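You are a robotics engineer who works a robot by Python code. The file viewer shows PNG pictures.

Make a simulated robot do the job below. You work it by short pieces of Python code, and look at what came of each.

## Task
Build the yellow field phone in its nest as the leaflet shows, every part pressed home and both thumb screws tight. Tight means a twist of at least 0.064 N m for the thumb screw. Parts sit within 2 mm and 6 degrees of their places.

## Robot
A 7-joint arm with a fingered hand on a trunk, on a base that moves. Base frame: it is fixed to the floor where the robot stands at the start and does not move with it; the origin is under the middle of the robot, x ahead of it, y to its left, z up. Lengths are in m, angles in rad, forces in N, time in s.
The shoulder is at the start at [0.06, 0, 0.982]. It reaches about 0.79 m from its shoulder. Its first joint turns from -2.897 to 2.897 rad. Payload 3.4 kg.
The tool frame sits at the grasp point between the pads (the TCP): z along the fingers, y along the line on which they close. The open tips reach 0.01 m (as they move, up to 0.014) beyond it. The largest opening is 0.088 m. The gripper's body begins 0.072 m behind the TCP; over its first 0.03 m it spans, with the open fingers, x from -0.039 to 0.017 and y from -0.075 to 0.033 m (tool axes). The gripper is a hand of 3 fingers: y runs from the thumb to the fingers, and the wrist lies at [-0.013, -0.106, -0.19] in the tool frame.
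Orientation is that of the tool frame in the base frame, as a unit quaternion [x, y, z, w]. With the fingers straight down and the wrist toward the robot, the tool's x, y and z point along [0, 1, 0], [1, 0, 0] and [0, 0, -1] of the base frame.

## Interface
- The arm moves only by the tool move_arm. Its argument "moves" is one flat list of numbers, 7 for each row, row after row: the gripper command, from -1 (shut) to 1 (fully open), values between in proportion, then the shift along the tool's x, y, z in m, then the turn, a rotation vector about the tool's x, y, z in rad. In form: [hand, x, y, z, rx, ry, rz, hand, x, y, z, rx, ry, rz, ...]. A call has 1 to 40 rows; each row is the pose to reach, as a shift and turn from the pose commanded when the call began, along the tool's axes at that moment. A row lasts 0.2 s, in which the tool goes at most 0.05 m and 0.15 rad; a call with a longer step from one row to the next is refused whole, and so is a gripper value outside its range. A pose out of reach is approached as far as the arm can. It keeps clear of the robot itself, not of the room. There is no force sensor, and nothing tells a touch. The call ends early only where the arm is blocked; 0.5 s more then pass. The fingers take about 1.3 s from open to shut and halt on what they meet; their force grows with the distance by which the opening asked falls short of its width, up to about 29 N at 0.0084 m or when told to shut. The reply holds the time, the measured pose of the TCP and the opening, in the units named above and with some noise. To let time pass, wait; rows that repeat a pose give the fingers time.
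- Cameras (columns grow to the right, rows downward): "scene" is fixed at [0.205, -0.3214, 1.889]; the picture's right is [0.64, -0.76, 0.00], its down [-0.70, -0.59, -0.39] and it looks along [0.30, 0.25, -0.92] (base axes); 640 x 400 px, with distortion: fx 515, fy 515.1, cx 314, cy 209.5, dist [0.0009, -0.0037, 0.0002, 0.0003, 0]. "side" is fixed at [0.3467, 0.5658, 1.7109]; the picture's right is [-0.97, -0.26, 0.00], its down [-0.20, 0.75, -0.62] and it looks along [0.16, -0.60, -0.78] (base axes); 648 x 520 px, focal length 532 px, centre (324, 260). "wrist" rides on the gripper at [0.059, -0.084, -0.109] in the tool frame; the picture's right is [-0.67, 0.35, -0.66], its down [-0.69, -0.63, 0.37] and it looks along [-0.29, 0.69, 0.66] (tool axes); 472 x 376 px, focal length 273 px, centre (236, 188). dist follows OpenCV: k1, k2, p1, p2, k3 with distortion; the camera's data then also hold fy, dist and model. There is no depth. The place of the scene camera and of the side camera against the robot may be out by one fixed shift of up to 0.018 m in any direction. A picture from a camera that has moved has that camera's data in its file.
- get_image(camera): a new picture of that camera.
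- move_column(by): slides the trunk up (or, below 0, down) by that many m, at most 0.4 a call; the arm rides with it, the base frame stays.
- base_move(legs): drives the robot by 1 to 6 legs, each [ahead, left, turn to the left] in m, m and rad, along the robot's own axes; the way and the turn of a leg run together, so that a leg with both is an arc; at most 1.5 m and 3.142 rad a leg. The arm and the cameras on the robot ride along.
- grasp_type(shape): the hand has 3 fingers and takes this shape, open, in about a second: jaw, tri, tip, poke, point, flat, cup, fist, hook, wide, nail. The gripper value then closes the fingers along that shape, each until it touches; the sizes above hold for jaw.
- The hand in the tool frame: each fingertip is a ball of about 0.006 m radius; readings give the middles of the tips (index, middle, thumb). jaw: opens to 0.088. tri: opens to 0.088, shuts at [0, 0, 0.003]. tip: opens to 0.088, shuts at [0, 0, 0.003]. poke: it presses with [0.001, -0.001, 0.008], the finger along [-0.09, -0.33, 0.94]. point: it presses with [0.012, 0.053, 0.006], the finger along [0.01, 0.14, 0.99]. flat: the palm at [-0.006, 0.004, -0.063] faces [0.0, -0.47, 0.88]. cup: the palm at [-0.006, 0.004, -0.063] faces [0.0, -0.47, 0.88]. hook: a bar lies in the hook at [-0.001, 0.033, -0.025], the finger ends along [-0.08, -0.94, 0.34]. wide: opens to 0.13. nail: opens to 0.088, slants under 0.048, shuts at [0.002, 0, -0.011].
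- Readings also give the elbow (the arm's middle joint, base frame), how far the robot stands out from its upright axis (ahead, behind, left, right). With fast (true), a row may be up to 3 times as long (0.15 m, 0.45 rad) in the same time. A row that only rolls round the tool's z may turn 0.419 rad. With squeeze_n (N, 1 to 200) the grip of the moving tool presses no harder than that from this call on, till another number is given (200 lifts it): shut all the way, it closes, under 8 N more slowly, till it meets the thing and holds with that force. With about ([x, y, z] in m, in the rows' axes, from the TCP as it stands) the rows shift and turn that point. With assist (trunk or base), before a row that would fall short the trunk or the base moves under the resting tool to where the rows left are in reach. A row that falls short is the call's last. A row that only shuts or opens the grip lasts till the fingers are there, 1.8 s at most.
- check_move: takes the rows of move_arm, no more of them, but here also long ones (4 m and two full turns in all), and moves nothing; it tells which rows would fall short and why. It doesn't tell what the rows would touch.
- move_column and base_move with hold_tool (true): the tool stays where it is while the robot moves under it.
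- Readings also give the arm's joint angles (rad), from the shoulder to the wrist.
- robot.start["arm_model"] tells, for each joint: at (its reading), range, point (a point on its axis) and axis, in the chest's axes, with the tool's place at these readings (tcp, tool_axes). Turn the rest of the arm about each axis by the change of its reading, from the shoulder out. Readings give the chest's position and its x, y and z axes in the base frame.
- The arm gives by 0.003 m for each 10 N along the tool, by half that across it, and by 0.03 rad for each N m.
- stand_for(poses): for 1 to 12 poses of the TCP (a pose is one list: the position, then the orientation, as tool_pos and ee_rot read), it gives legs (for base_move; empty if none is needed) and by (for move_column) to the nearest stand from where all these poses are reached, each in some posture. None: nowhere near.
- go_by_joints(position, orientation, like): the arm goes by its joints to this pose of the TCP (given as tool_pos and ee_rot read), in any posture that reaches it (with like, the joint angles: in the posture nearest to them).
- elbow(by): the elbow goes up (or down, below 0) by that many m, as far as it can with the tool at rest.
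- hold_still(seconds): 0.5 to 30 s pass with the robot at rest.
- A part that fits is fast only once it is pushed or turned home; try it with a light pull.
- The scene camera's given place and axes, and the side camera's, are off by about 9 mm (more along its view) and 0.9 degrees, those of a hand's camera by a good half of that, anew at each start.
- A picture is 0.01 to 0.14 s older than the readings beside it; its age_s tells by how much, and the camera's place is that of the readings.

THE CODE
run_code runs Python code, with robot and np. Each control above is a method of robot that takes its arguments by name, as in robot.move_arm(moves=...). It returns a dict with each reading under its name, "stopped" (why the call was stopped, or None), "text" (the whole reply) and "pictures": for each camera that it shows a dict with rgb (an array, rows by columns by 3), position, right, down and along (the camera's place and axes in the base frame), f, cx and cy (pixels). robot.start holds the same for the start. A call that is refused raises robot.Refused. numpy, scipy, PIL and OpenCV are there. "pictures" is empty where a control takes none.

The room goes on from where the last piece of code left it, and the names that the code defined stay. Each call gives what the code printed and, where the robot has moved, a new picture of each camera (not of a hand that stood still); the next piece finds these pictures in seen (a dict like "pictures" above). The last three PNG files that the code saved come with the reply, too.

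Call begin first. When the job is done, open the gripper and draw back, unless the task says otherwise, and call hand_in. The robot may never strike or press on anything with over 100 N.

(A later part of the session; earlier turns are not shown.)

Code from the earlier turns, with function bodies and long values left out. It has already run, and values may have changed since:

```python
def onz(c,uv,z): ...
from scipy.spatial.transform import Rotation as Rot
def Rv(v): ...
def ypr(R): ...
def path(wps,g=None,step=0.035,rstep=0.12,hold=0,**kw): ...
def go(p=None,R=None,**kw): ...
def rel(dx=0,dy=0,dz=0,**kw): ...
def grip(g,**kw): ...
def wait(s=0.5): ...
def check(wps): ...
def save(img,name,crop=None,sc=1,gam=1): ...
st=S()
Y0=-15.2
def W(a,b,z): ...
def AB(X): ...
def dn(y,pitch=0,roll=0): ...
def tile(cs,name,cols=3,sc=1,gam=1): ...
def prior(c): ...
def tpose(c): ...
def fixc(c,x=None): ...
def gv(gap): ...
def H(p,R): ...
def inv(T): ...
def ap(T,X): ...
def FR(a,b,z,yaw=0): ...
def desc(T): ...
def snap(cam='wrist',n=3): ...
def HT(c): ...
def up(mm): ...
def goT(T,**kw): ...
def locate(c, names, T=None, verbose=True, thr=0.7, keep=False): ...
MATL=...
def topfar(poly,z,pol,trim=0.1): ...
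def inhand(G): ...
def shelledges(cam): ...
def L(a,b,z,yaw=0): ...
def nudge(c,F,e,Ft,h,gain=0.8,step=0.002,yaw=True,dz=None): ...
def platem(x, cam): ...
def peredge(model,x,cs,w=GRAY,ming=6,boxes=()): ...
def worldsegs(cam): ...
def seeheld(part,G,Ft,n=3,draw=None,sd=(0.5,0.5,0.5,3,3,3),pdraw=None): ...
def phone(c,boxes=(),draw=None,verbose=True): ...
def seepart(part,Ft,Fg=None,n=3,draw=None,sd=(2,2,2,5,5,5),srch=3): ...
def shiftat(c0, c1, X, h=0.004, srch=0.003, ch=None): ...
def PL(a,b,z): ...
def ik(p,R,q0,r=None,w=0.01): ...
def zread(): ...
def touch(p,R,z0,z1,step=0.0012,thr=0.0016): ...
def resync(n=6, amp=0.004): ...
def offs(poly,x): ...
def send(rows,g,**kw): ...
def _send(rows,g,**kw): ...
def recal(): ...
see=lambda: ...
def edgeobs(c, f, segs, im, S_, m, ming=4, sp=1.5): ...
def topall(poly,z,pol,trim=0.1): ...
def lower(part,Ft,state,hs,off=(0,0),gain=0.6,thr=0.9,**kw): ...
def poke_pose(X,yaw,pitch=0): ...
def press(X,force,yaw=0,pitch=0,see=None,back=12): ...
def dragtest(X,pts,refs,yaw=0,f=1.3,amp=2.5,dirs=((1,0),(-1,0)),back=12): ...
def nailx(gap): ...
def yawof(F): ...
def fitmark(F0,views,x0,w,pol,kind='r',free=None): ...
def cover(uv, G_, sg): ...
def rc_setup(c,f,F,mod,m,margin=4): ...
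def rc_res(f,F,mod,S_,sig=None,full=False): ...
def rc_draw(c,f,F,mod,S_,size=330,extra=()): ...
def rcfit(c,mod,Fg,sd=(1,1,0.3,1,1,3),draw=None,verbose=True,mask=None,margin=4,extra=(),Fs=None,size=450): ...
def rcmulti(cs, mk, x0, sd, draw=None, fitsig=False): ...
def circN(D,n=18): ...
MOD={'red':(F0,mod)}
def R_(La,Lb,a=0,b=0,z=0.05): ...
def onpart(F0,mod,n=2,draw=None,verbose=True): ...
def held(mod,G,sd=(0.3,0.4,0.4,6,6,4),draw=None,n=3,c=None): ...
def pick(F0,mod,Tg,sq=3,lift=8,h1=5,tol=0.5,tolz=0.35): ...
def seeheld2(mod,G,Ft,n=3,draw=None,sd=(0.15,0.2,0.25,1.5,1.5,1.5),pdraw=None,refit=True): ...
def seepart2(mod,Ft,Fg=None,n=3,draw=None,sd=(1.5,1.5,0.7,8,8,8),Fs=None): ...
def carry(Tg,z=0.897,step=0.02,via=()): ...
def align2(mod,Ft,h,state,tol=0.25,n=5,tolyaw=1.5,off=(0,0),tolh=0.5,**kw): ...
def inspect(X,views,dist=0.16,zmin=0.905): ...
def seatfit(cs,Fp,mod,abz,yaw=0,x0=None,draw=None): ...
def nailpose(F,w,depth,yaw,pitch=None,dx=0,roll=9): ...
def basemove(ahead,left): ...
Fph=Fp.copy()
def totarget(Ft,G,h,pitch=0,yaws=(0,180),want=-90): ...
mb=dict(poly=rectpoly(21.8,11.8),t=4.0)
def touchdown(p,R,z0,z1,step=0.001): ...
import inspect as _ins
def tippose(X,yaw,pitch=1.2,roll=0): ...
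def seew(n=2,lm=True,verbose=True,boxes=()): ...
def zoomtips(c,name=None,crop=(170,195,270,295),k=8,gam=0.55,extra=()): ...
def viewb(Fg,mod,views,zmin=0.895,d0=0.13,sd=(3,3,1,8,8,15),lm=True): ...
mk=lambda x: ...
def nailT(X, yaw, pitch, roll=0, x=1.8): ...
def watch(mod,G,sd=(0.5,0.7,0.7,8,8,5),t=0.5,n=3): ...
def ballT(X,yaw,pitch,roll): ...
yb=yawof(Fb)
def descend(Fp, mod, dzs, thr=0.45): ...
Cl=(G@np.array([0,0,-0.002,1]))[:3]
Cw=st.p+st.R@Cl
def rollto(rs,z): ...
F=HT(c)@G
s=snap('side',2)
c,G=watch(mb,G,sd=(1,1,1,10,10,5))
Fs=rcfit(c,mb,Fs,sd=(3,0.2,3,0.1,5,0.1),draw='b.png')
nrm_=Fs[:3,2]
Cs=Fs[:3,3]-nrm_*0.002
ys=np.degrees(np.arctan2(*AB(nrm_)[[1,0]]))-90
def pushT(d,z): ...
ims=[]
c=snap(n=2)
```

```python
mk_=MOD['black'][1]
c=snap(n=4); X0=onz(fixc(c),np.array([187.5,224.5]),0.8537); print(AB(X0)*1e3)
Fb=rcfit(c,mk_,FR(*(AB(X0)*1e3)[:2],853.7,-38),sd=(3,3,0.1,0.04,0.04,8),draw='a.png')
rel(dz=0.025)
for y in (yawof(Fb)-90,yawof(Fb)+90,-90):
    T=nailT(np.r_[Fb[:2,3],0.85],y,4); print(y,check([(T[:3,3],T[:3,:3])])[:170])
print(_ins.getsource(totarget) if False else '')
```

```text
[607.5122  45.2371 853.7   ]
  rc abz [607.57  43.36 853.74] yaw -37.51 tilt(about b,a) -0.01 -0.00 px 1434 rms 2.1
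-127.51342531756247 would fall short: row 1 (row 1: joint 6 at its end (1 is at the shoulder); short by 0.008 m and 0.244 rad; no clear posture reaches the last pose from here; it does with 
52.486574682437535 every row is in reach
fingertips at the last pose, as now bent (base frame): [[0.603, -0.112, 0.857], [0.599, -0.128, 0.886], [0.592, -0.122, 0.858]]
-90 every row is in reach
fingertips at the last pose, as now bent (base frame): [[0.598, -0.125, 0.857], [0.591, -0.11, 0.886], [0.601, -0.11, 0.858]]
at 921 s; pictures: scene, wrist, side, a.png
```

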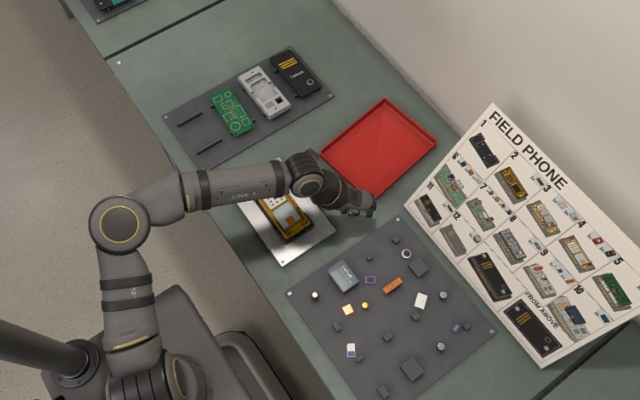

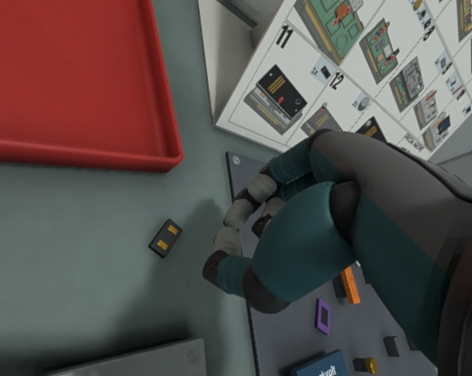

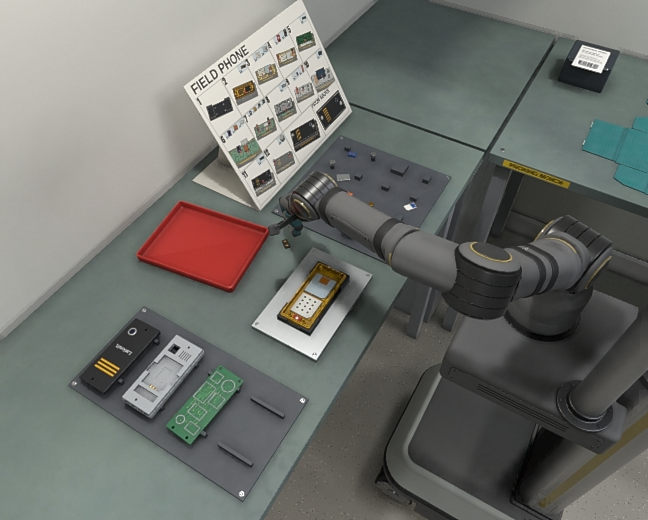

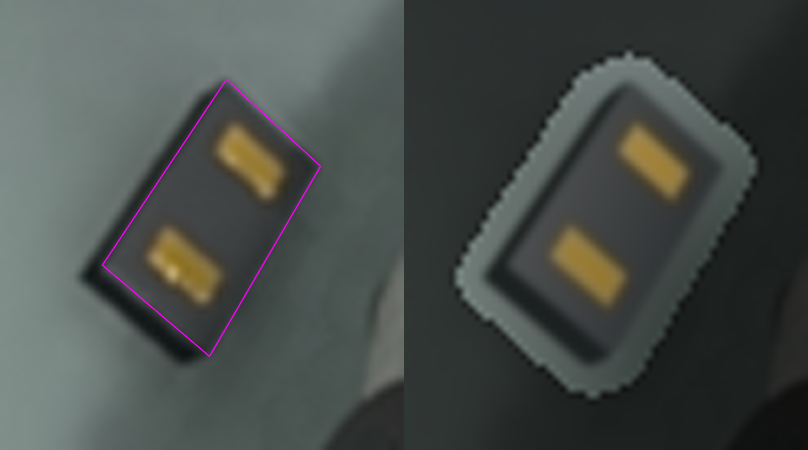

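```python
def seeon(F0,mod,n=2,lm=True,edges=True):
    wait(0.5); c=snap(n=n); pr,Rr=prior(c); c['pr']=(pr+np.array([0,0,0.5*(c['cp'][2]-0.0002-pr[2])]),Rr)
    if lm: locate(c,MATL,verbose=False)
    F=rcfit(c,mod,F0,sd=(1.5,1.5,0.1,0.04,0.04,2),verbose=False); G=inv(HT(c))@F
    print('  cmdz %.1f z-cmd %.1f read-cmd %.1f'%(c['cp'][2]*1e3,(tpose(c)[0][2]-c['cp'][2])*1e3,(pr[2]-c['cp'][2])*1e3),inhand(G),(c['tips'][[0,2]]*1e3).round(1).tolist(),np.round(st.fq,1))
    return c,G,F
def down2(F0,mod,Tg,hs=(7,2.2,0.0),tol=0.45,lm=True):
    # Tg: hand pose with the nails on the surface
    goT(up(hs[0])@Tg,step=0.008); c,G,F=seeon(F0,mod,lm=lm)
    def err(): return ((tpose(c)[0]-F[:3,3])-(Tg[:3,3]-F0[:3,3]))*[1,1,0]
    for h in hs[1:]:
        e=err(); go(np.r_[(c['cp']-0.8*e)[:2],Tg[2,3]+h/1e3],step=0.0025); c,G,F=seeon(F0,mod,lm=lm)
        k=0
        while h>1 and np.abs(err()).max()>tol/1e3*1.5 and k<2:
            go(c['cp']-0.8*err(),step=0.0025); c,G,F=seeon(F0,mod,lm=lm); k+=1
    print('  err tool xy',(c['cR'].T@err()*1e3).round(2)[:2])
    return c,G,F
grip(gv(0.018))
yb=yawof(Fb)+90; Tg=nailT(np.r_[Fb[:2,3],0.8496],yb,4,x=2.4)
go(np.r_[Tg[:2,3],0.89],Tg[:3,:3])
c,G,F=down2(Fb,mk_,Tg,hs=(7,2.2,-0.3),lm=False)
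zoomtips(c,'a.png',crop=(175,175,275,275),k=6,extra=[(F,mk_)])
```

```text
cmdz 853.1 z-cmd -0.4 read-cmd -0.6 in hand xyz [ 2.3   0.38 -1.02] tilt about y 0.1 about x 4.2 [[2.1, 14.5, -10.3], [2.6, -15.8, -12.2]] [951.    2.2]
  cmdz 848.3 z-cmd 0.0 read-cmd 0.3 in hand xyz [ 2.49 -0.26 -5.44] tilt about y 0.1 about x 4.2 [[2.1, 14.5, -10.3], [2.6, -15.8, -12.2]] [1050.     2.3]
  cmdz 845.8 z-cmd 0.2 read-cmd 0.6 in hand xyz [ 2.18  0.27 -7.78] tilt about y 0.1 about x 4.2 [[2.1, 14.5, -10.3], [2.6, -14.8, -11.7]] [1092.     2.1]
  err tool xy [ 0.2  -0.46]
at 930 s; pictures: scene, wrist, side, a.png
```

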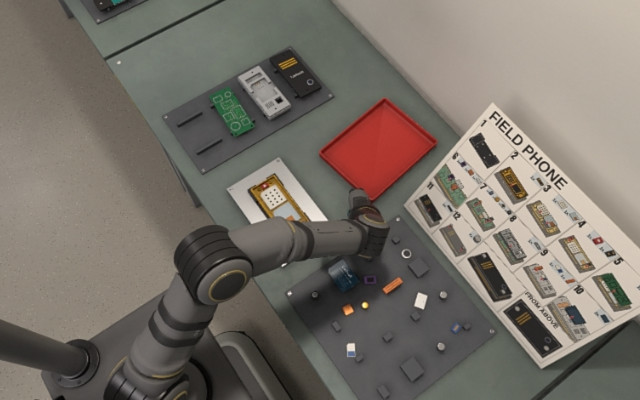

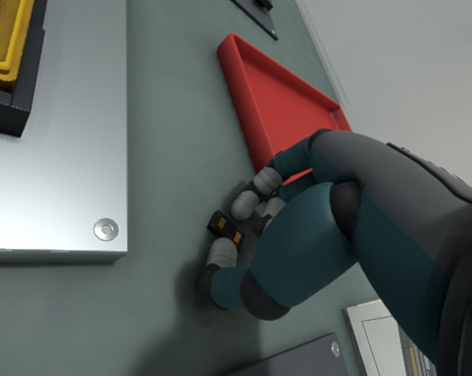

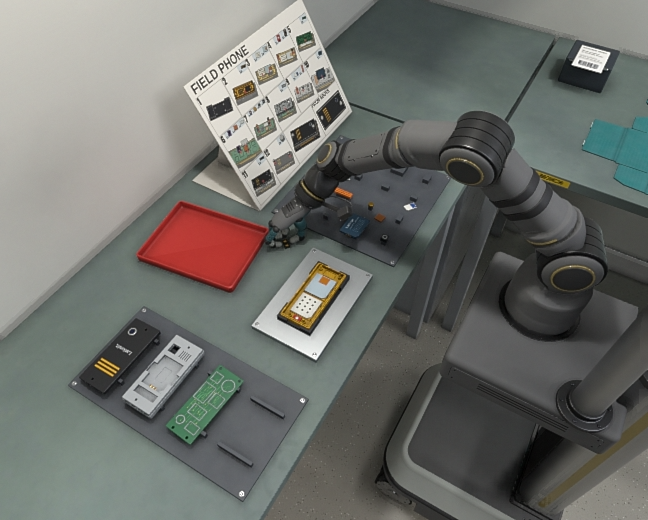

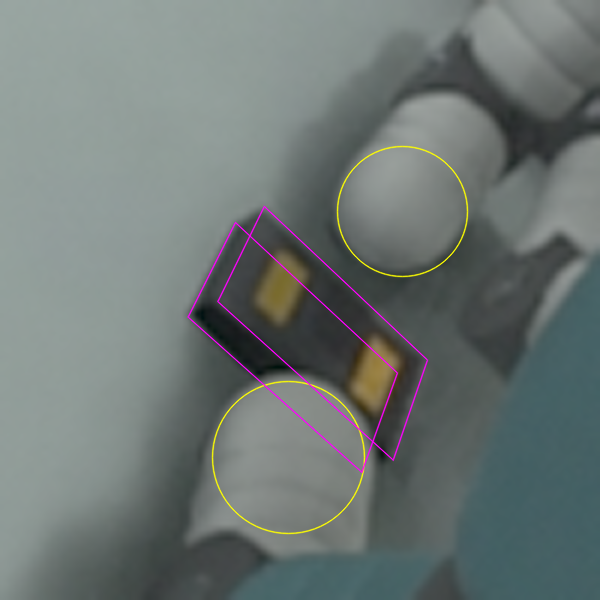

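```python
grip(-1,squeeze_n=5); ims=[]
c,G=watch(mk_,G,sd=(0.3,1,0.3,3,3,5))
rel(dz=0.005,step=0.003)
for t in (0.5,2,4): c,G=watch(mk_,G,t=t,sd=(0.3,0.4,0.4,6,6,4))
tile(ims,'a.png',cols=4)
```

```text
t 931.9 in hand xyz [ 2.93 -1.38 -7.38] tilt about y -0.9 about x 4.8 gap 0.0074 [[3.8, 7.7, -9.4], [1.9, -11.8, -11.9]] [755.    2.4]
  t 933.4 in hand xyz [ 3.19 -1.83 -6.69] tilt about y -6.5 about x 4.0 gap 0.0068 [[3.8, 7.7, -9.4], [1.9, -11.8, -11.9]] [798.    2.6]
  t 935.4 in hand xyz [ 4.15 -1.64 -5.75] tilt about y -13.5 about x 6.5 gap 0.0067 [[3.8, 7.7, -9.4], [3.9, -12.1, -12.1]] [736.    2.8]
  t 939.4 in hand xyz [ 3.67 -1.77 -5.56] tilt about y -14.5 about x 5.9 gap 0.0064 [[3.8, 7.7, -9.4], [2.8, -12.6, -11.2]] [865.    2.9]
at 939 s; pictures: scene, wrist, side, a.png
```

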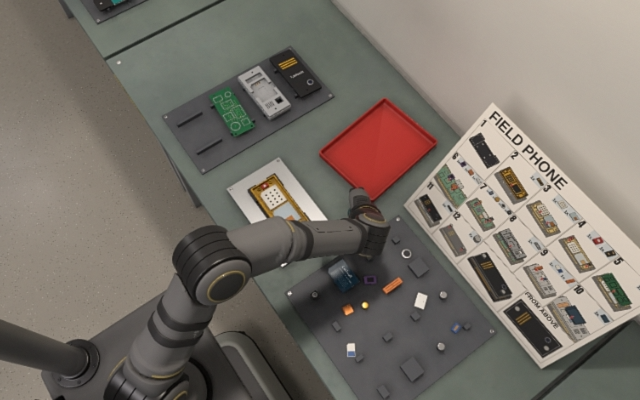

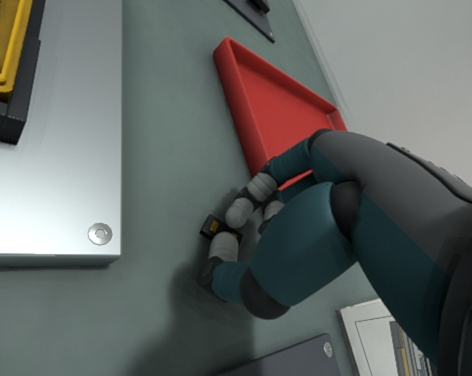

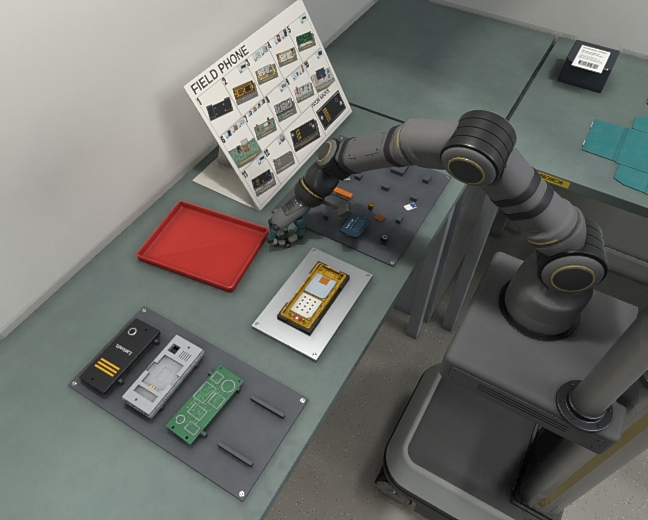

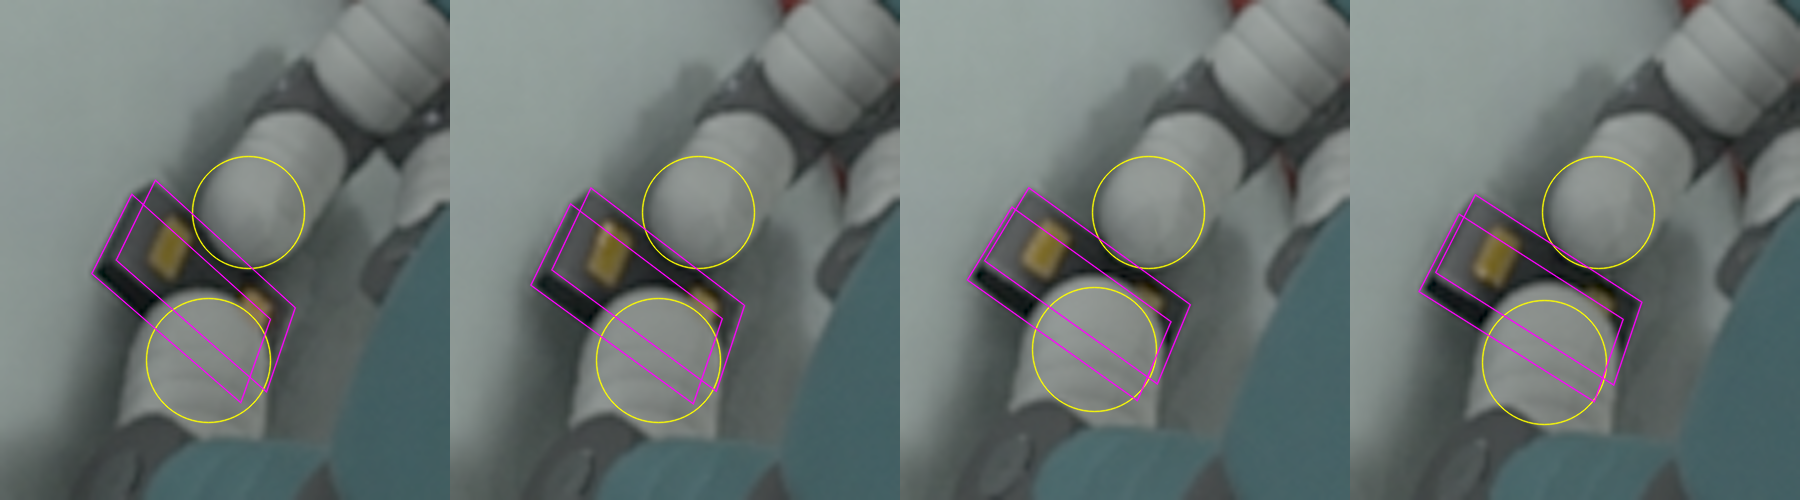

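```python
ims=[]
rel(dz=0.003,step=0.003)
for t in (0.5,3,5,8): c,G=watch(mk_,G,t=t,sd=(0.3,0.4,0.4,6,6,4))
tile(ims,'a.png',cols=4)
```

```text
t 940.7 in hand xyz [ 3.87 -1.86 -5.14] tilt about y -15.7 about x 1.9 gap 0.0063 [[3.8, 7.7, -9.4], [2.6, -12.3, -11.6]] [849.    3.2]
  t 943.7 in hand xyz [ 3.42 -2.   -5.03] tilt about y -17.0 about x 2.4 gap 0.0061 [[3.8, 7.7, -9.4], [2.2, -12.2, -11.2]] [852.    2.8]
  t 948.7 in hand xyz [ 3.33 -1.93 -4.89] tilt about y -16.4 about x 2.0 gap 0.0061 [[3.8, 7.7, -9.4], [2.2, -12.2, -11.2]] [852.    2.7]
  t 956.7 in hand xyz [ 2.97 -1.95 -4.8 ] tilt about y -18.4 about x 3.2 gap 0.0065 [[3.8, 7.7, -9.4], [2.0, -11.9, -11.5]] [838.    2.4]
at 957 s; pictures: scene, wrist, side, a.png
```

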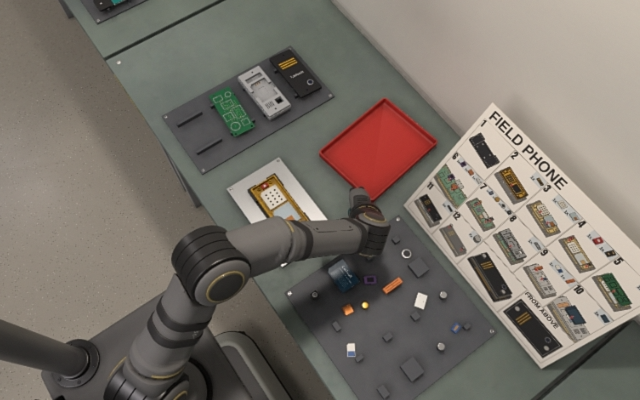

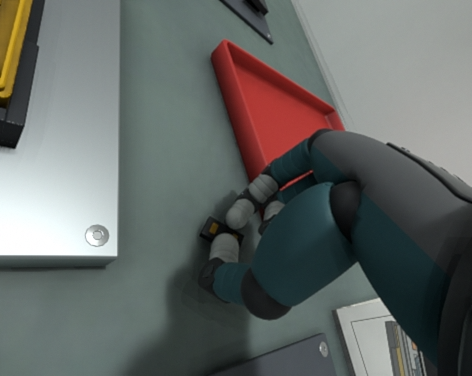

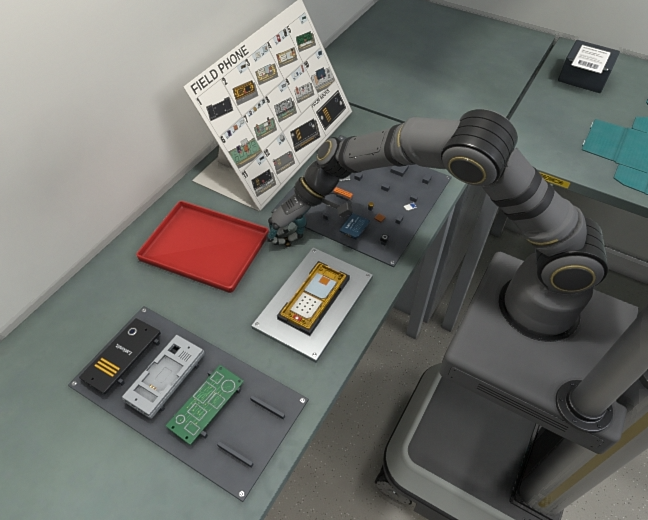

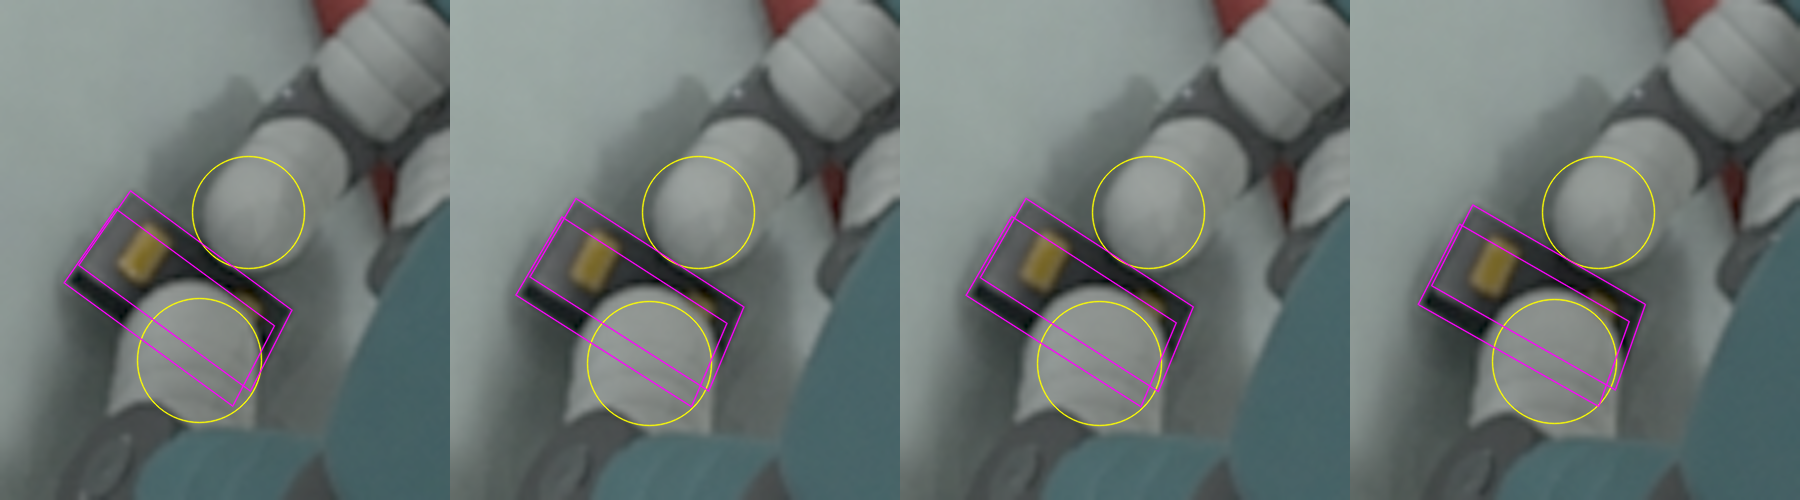

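```python
wps=[]
for y in np.linspace(yb,-88,8)[1:]:
    T=nailT(W(0.600,0.052,0.8496+0.0075),y,3,10,x=3); wps.append((T[:3,3],T[:3,:3]))
path(wps,step=0.01,rstep=0.13)
ims=[]; c,G=watch(mk_,G,sd=(0.3,0.4,0.4,6,6,4))
rel(dz=-0.004,step=0.002); c,G=watch(mk_,G,sd=(0.3,0.4,0.4,6,6,4)); F1=HT(c)@G; print(desc(F1))
grip(gv(0.018)); rel(dz=0.004); c,G=watch(mk_,G,sd=(2,2,4,16,6,4))
tile(ims,'a.png',cols=4)
```

```text
t 961.9 in hand xyz [ 2.3  -2.35 -4.58] tilt about y -15.2 about x 3.6 gap 0.0 [[2.3, 3.5, -9.5], [1.5, -6.0, -11.0]] [618.    2.9]
  t 963.4 in hand xyz [ 1.97 -1.11 -5.51] tilt about y -7.0 about x 2.8 gap 0.0 [[4.4, 2.4, -11.0], [2.1, -6.2, -12.2]] [565.    2.3]
abz [598.9   52.93 855.44] yaw -173.00 tilt(about b,a) 3.16 0.90
  t 965.6 in hand xyz [-0.22  1.18  1.59] tilt about y -8.9 about x 1.6 gap 0.0187 [[1.8, 14.8, -11.6], [2.6, -15.7, -11.9]] [919.    2.5]
at 966 s; pictures: scene, wrist, side, a.png
```

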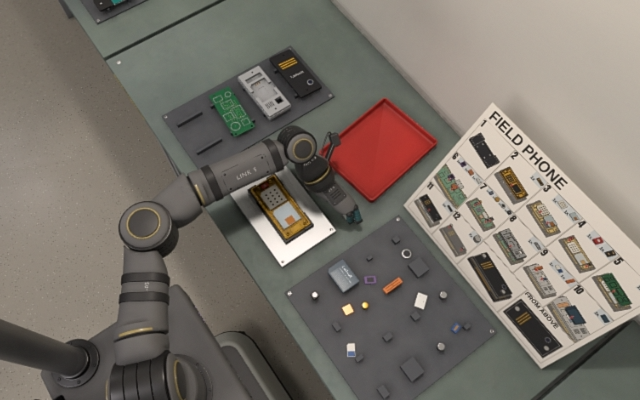

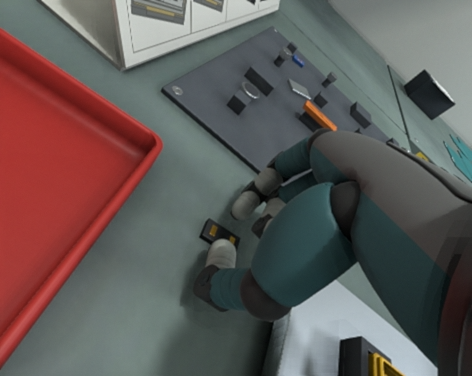

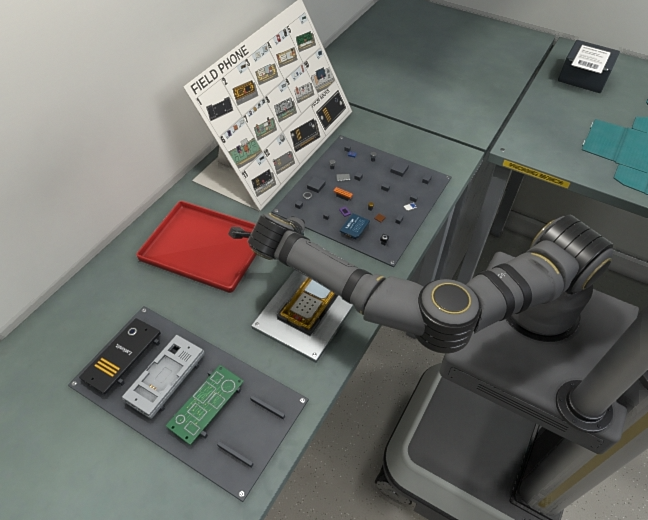

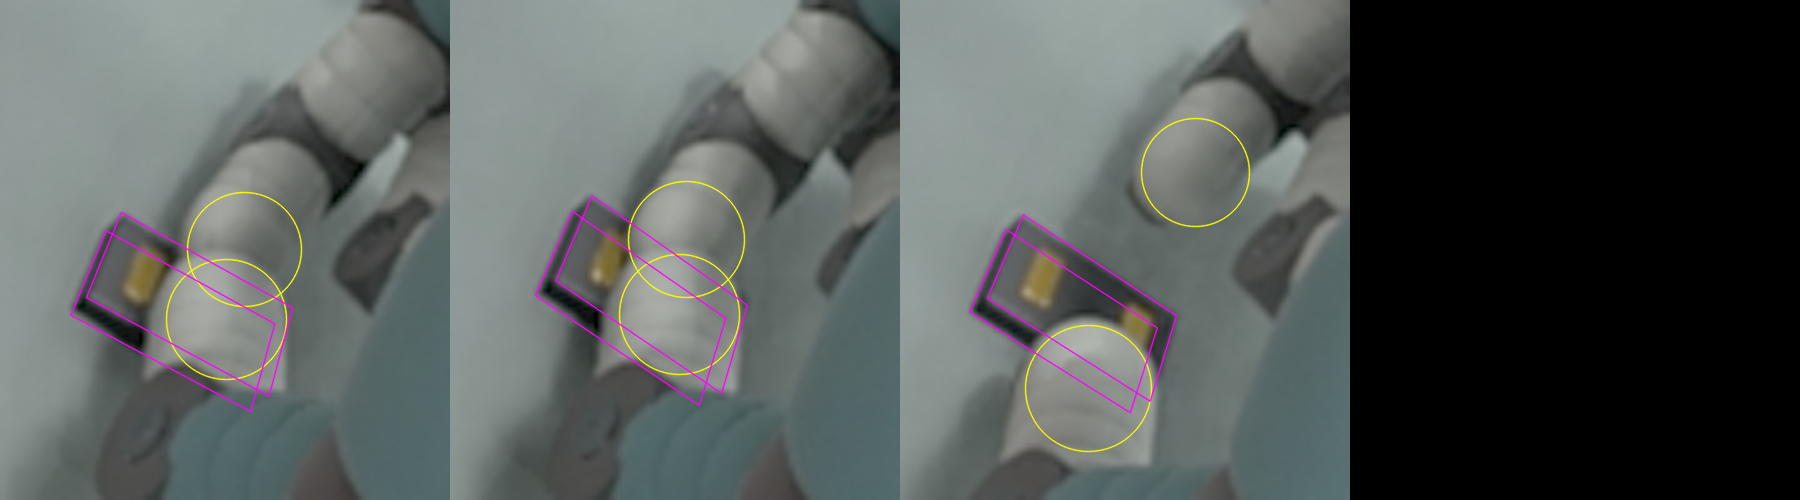

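```python
F1=HT(c)@G; Fb=rcfit(c,mk_,FR(*(AB(F1[:3,3])*1e3)[:2],853.7,yawof(F1)),sd=(3,3,0.1,0.04,0.04,8))
yb=(yawof(Fb)+90+180)%360-180; print(yb)
Tg=nailT(np.r_[Fb[:2,3],0.8496],yb,3,x=2.4)
c,G,F=down2(Fb,mk_,Tg,hs=(7,2.2,-0.2),lm=True)
grip(-1,squeeze_n=1.5); ims=[]
c,G=watch(mk_,G,sd=(0.3,1,0.3,3,3,5))
rel(dz=0.005,step=0.003)
for t in (0.5,3,6): c,G=watch(mk_,G,t=t,sd=(0.3,0.4,0.4,6,6,4))
tile(ims,'a.png',cols=4)
```

```text
rc abz [599.36  52.72 853.63] yaw -173.20 tilt(about b,a) 0.00 -0.00 px 945 rms 2.7
-83.20182434802308
fitobj: nothing seen
  cmdz 853.1 z-cmd 0.4 read-cmd 1.1 in hand xyz [ 0.78  1.09 -0.05] tilt about y -0.1 about x 3.0 [[1.8, 14.8, -11.6], [2.6, -15.7, -11.9]] [946.    1.7]
fitobj: nothing seen
  cmdz 848.3 z-cmd 0.1 read-cmd 0.4 in hand xyz [ 2.33 -0.26 -5.25] tilt about y -0.1 about x 3.0 [[1.8, 14.8, -11.6], [2.6, -15.7, -11.9]] [1054.     1.6]
fitobj: nothing seen
  cmdz 845.9 z-cmd -0.1 read-cmd -0.0 in hand xyz [ 3.46 -0.93 -7.93] tilt about y -0.1 about x 3.0 [[1.8, 14.8, -11.6], [2.6, -15.7, -11.9]] [1169.     1.8]
  err tool xy [-1.05  0.65]
  t 971.9 in hand xyz [ 3.51 -1.88 -7.9 ] tilt about y -0.2 about x 4.3 gap 0.0088 [[2.5, 8.4, -11.6], [2.2, -13.5, -11.1]] [927.    2.1]
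  t 973.1 in hand xyz [ 3.88 -2.11 -7.33] tilt about y -1.2 about x 10.1 gap 0.0086 [[2.5, 8.4, -11.6], [2.2, -13.5, -11.1]] [910.    2.2]
  t 976.1 in hand xyz [ 3.9  -1.88 -7.49] tilt about y -0.8 about x 13.7 gap 0.0084 [[2.5, 8.4, -11.6], [1.5, -12.8, -12.4]] [864.   2.]
  t 982.1 in hand xyz [ 3.91 -1.86 -7.5 ] tilt about y -0.9 about x 14.5 gap 0.0084 [[2.5, 8.4, -11.6], [1.5, -12.8, -12.4]] [864.    2.1]
at 982 s; pictures: scene, wrist, side, a.png
```

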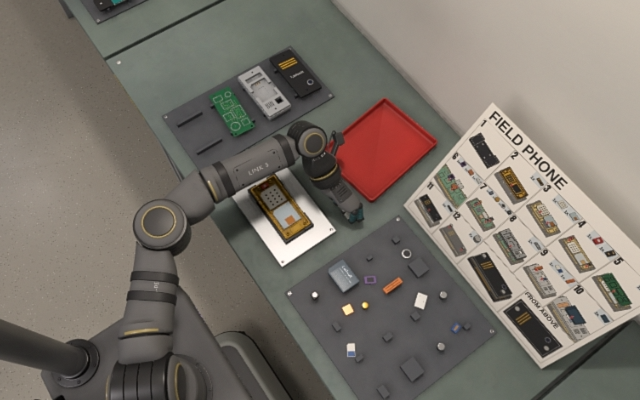

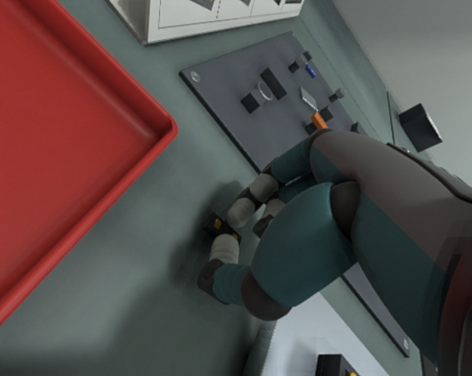

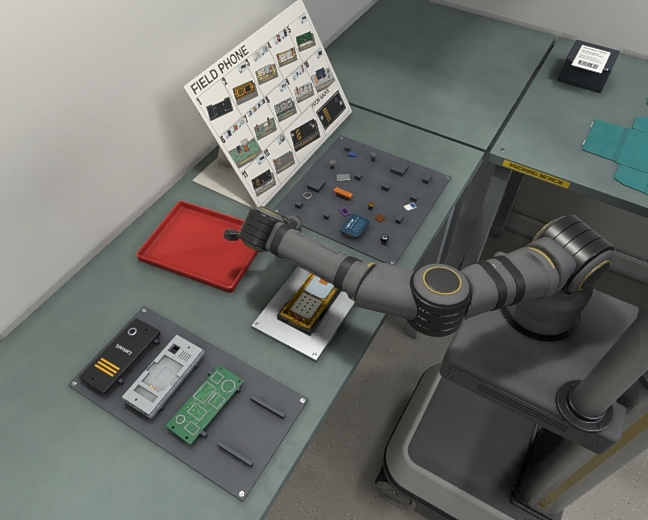

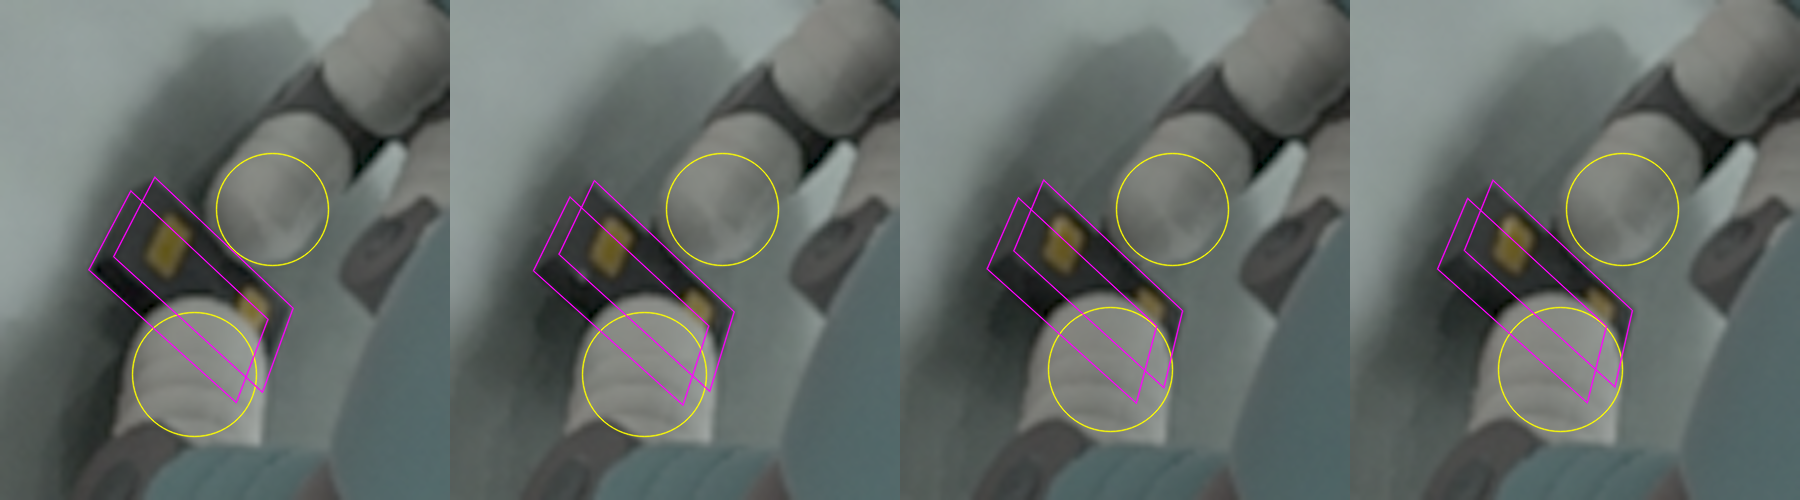

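```python
def tgt(Ft,G,h,want,keep=0.0):
    # hand pose that puts the held part h mm over Ft; 180 deg symmetry chosen by wanted hand yaw; keep: share of the in-hand tilt left uncorrected
    best=None
    for fl in (0,180):
        T=up(h)@Ft@L(0,0,0,fl)@inv(G); d=abs((ypr(T[:3,:3])[0]-Y0-want+180)%360-180)
        if best is None or d<best[0]: best=(d,T,Ft@L(0,0,0,fl))
    _,T,F=best
    if keep:
        Rl=dn(ypr(T[:3,:3])[0]-Y0); R=Rv(keep*Rot.from_matrix(Rl@T[:3,:3].T).as_rotvec())@T[:3,:3]
        T=H((up(h)@F)[:3,3]-R@G[:3,3],R)
    return T,F
Ft0=Fph@L(0,-58.25,6.5)
Tg,Ft=tgt(Ft0,G,9,-90,keep=0.45); print(ypr(Tg[:3,:3])-[Y0,0,0],AB(Tg[:3,3])*1e3)
carry(Tg,z=0.889,step=0.015)
c,F,e=seeheld2(mk_,G,Ft,draw='a.png',pdraw='b.png',sd=(0.2,0.25,0.3,3,3,2))
zoomtips(c,'c.png',crop=(165,165,285,285),k=6,extra=[(F,mk_)])
```

```text
[-90.22   7.94   0.5 ] [477.7796  78.2624 877.495 ]
  ab h [-0.25 -1.    8.57] tilt [-1.7 -1.9] yaw 0.6 | [ 4.01 -2.23 -7.07] [740.    3.6] gap 0.0078 | h-cmd [0.2 0.4 0.1] h-read [-0.6  0.5 -0.1] shell [-0.   -0.2  -0.01]
at 987 s; pictures: scene, wrist, side, b.png, a.png, c.png
```

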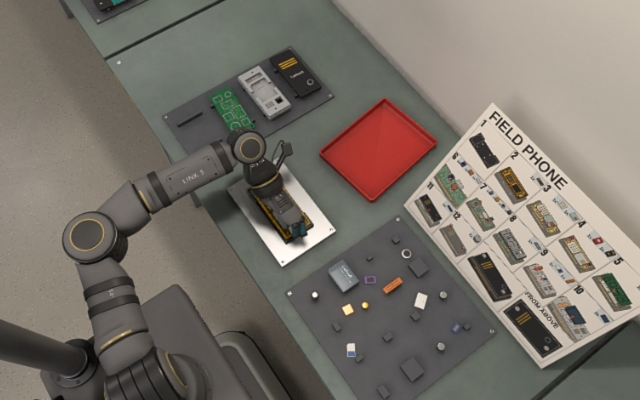

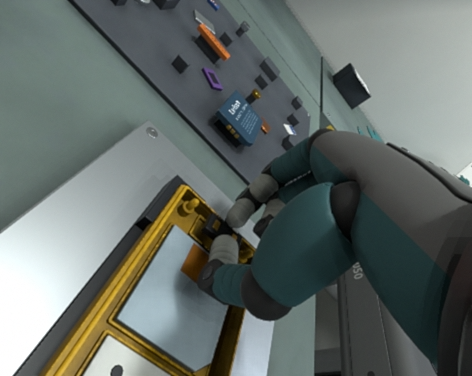

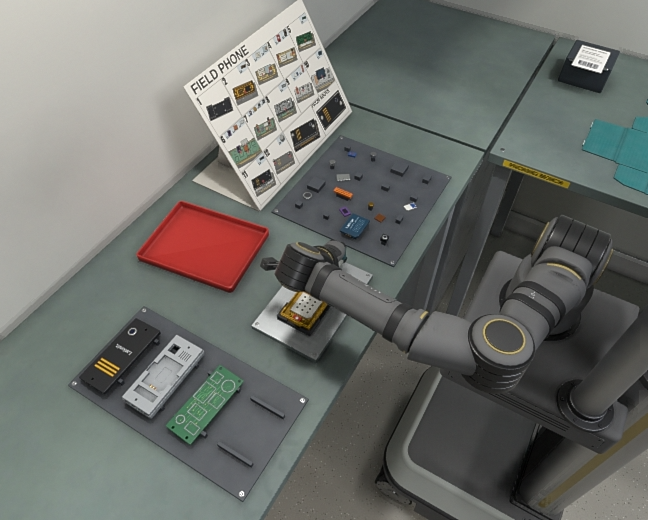

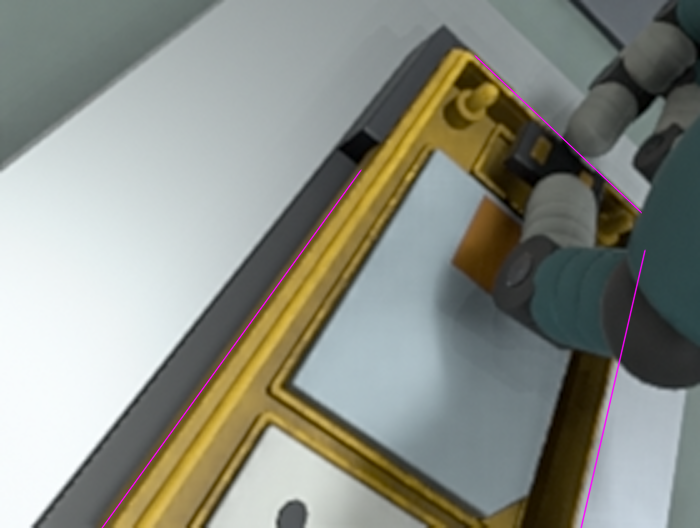

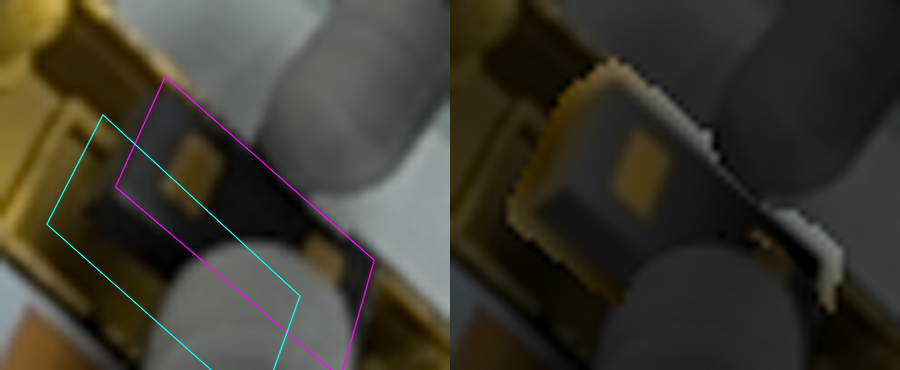

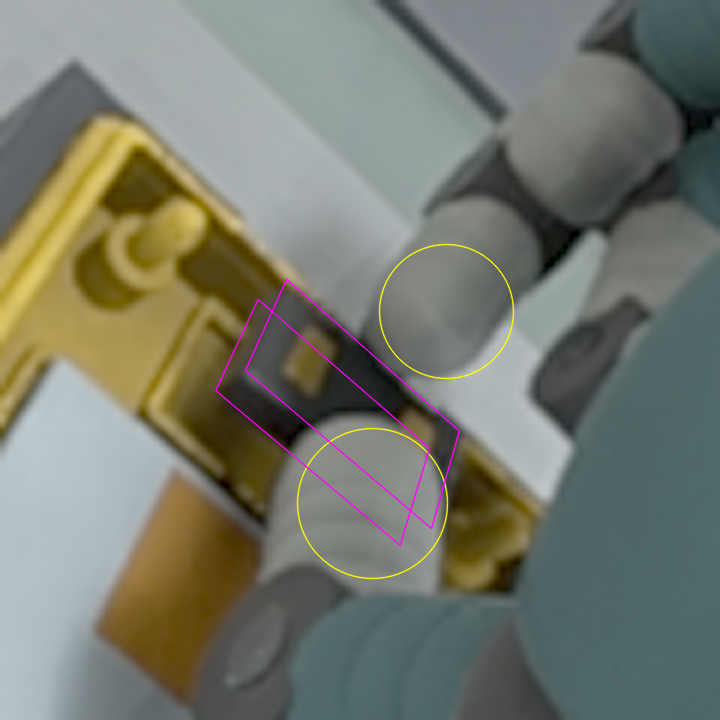

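```python
nudge(c,F,e,Ft,5.2,gain=1.0); c,F,e=seeheld2(mk_,inv(HT(c))@F,Ft,sd=(0.15,0.2,0.25,2,2,1.5))
for i in range(3):
    if np.abs(e[:2]).max()<0.25 and e[2]<5.3: break
    nudge(c,F,e,Ft,4.7,gain=0.8); c,F,e=seeheld2(mk_,inv(HT(c))@F,Ft,sd=(0.1,0.15,0.2,1.5,1.5,1.5),draw='a.png')
zoomtips(c,'c.png',crop=(165,165,285,285),k=6,extra=[(F,mk_)])
```

```text
ab h [0.6  0.41 4.49] tilt [ 3.1 -9.8] yaw 2.7 | [ 4.11 -3.16 -5.87] [723.    3.6] gap 0.0081 | h-cmd [-0.3 -0.6  0.7] h-read [ 0.   0.2 -0.7] shell [-0.   -0.24 -0.05]
  ab h [ 0.69 -0.48  5.12] tilt [  4.1 -10.5] yaw -0.2 | [ 4.11 -3.33 -5.58] [738.    3.1] gap 0.0079 | h-cmd [-0.1 -0.2  1.4] h-read [-0.3  1.7 -0.5] shell [ 0.65 -0.26  0.01]
  ab h [ 0.32 -0.46  5.21] tilt [ 4.9 -8.9] yaw -3.7 | [ 4.32 -3.1  -5.62] [761.   3.] gap 0.0077 | h-cmd [-0.5  0.5  1.8] h-read [-0.3  1.3 -0.6] shell [ 0.67 -0.19  0.04]
  ab h [-0.25 -0.13  5.3 ] tilt [ 6.4 -8.4] yaw -1.7 | [ 4.42 -3.06 -5.5 ] [744.    3.3] gap 0.0077 | h-cmd [-0.4  0.6  2.5] h-read [-0.6  1.5 -0.1] shell [ 0.61 -0.24  0.02]
at 992 s; pictures: scene, wrist, side, a.png, c.png
```

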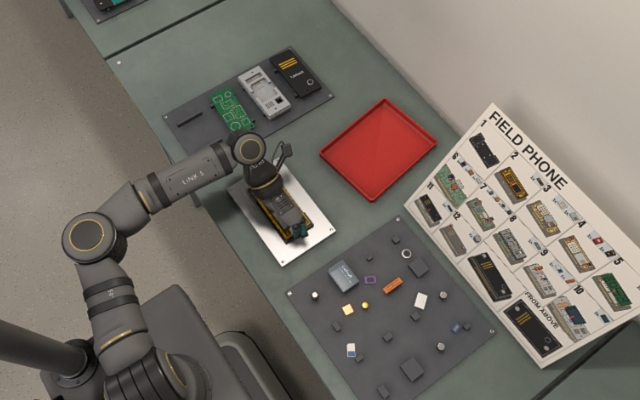

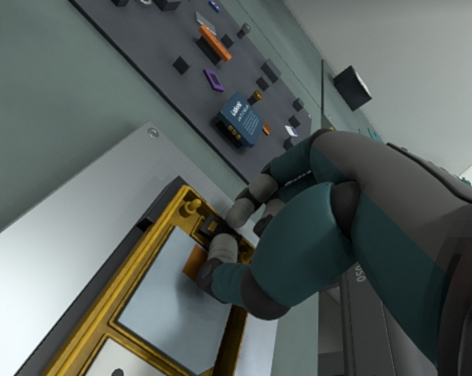

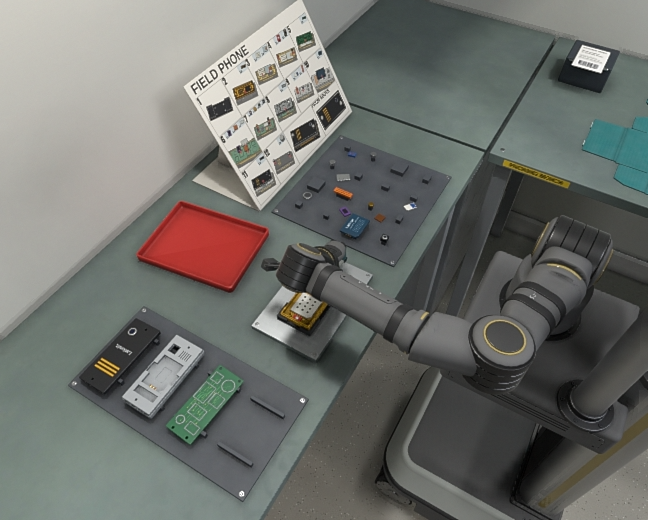

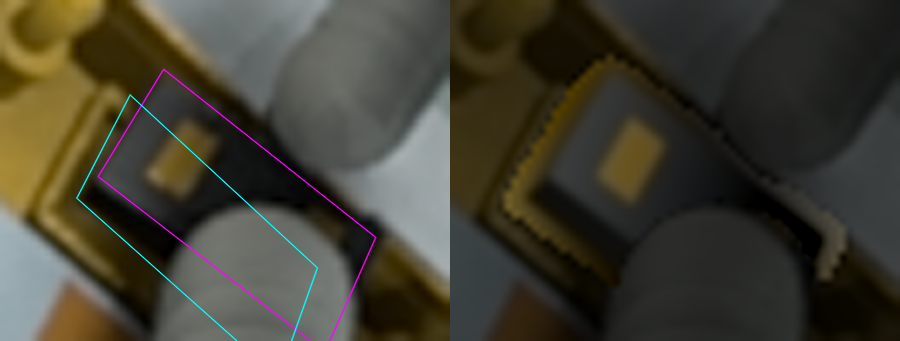

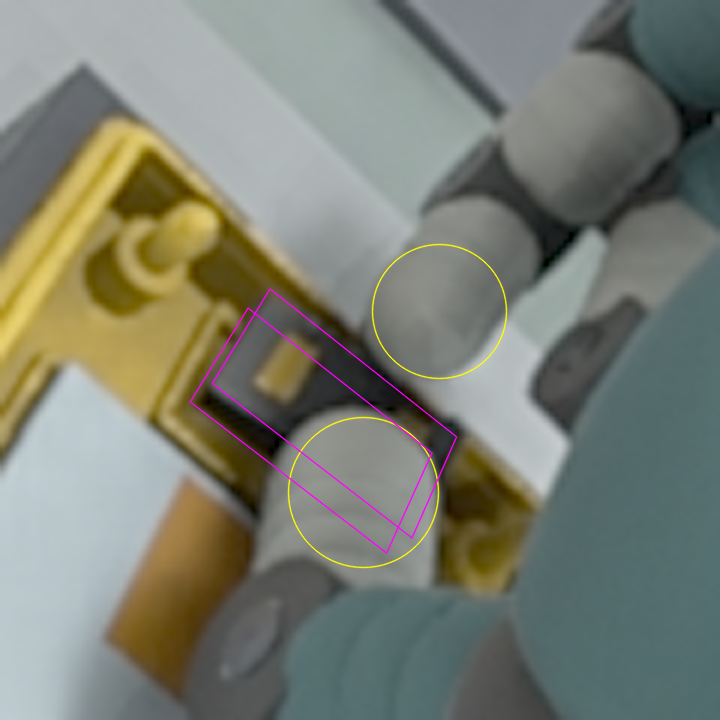

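```python
go(st.p+W(0,0.0003,0.002),step=0.002)
c,F,e=seeheld2(mk_,inv(HT(c))@F,Ft,sd=(0.1,0.15,0.2,1.5,1.5,1.5),draw='a.png')
if np.abs(e[:2]).max()<0.6:
    grip(gv(0.016)); rel(dz=0.012,step=0.004)
    c,F,e=seepart2(mk_,Ft,draw='b.png')
zoomtips(c,'c.png',crop=(155,185,275,305),k=6)
```

```text
ab h [-0.46 -0.36  5.69] tilt [ 6.5 -9. ] yaw -2.0 | [ 4.51 -2.98 -5.47] [731.    3.2] gap 0.0074 | h-cmd [-0.2  0.5  0.9] h-read [-0.6  1.5 -0.1] shell [ 0.59 -0.33  0.06]
  seat: ab h [-0.77  0.74  0.41] tilt [10.2 -0. ] yaw -1.1 [863.    3.1] | h-cmd [ 0.2 -0.  -0.1] shell [-0.53 -0.58  0.1 ]
at 996 s; pictures: scene, wrist, side, a.png, b.png, c.png
```

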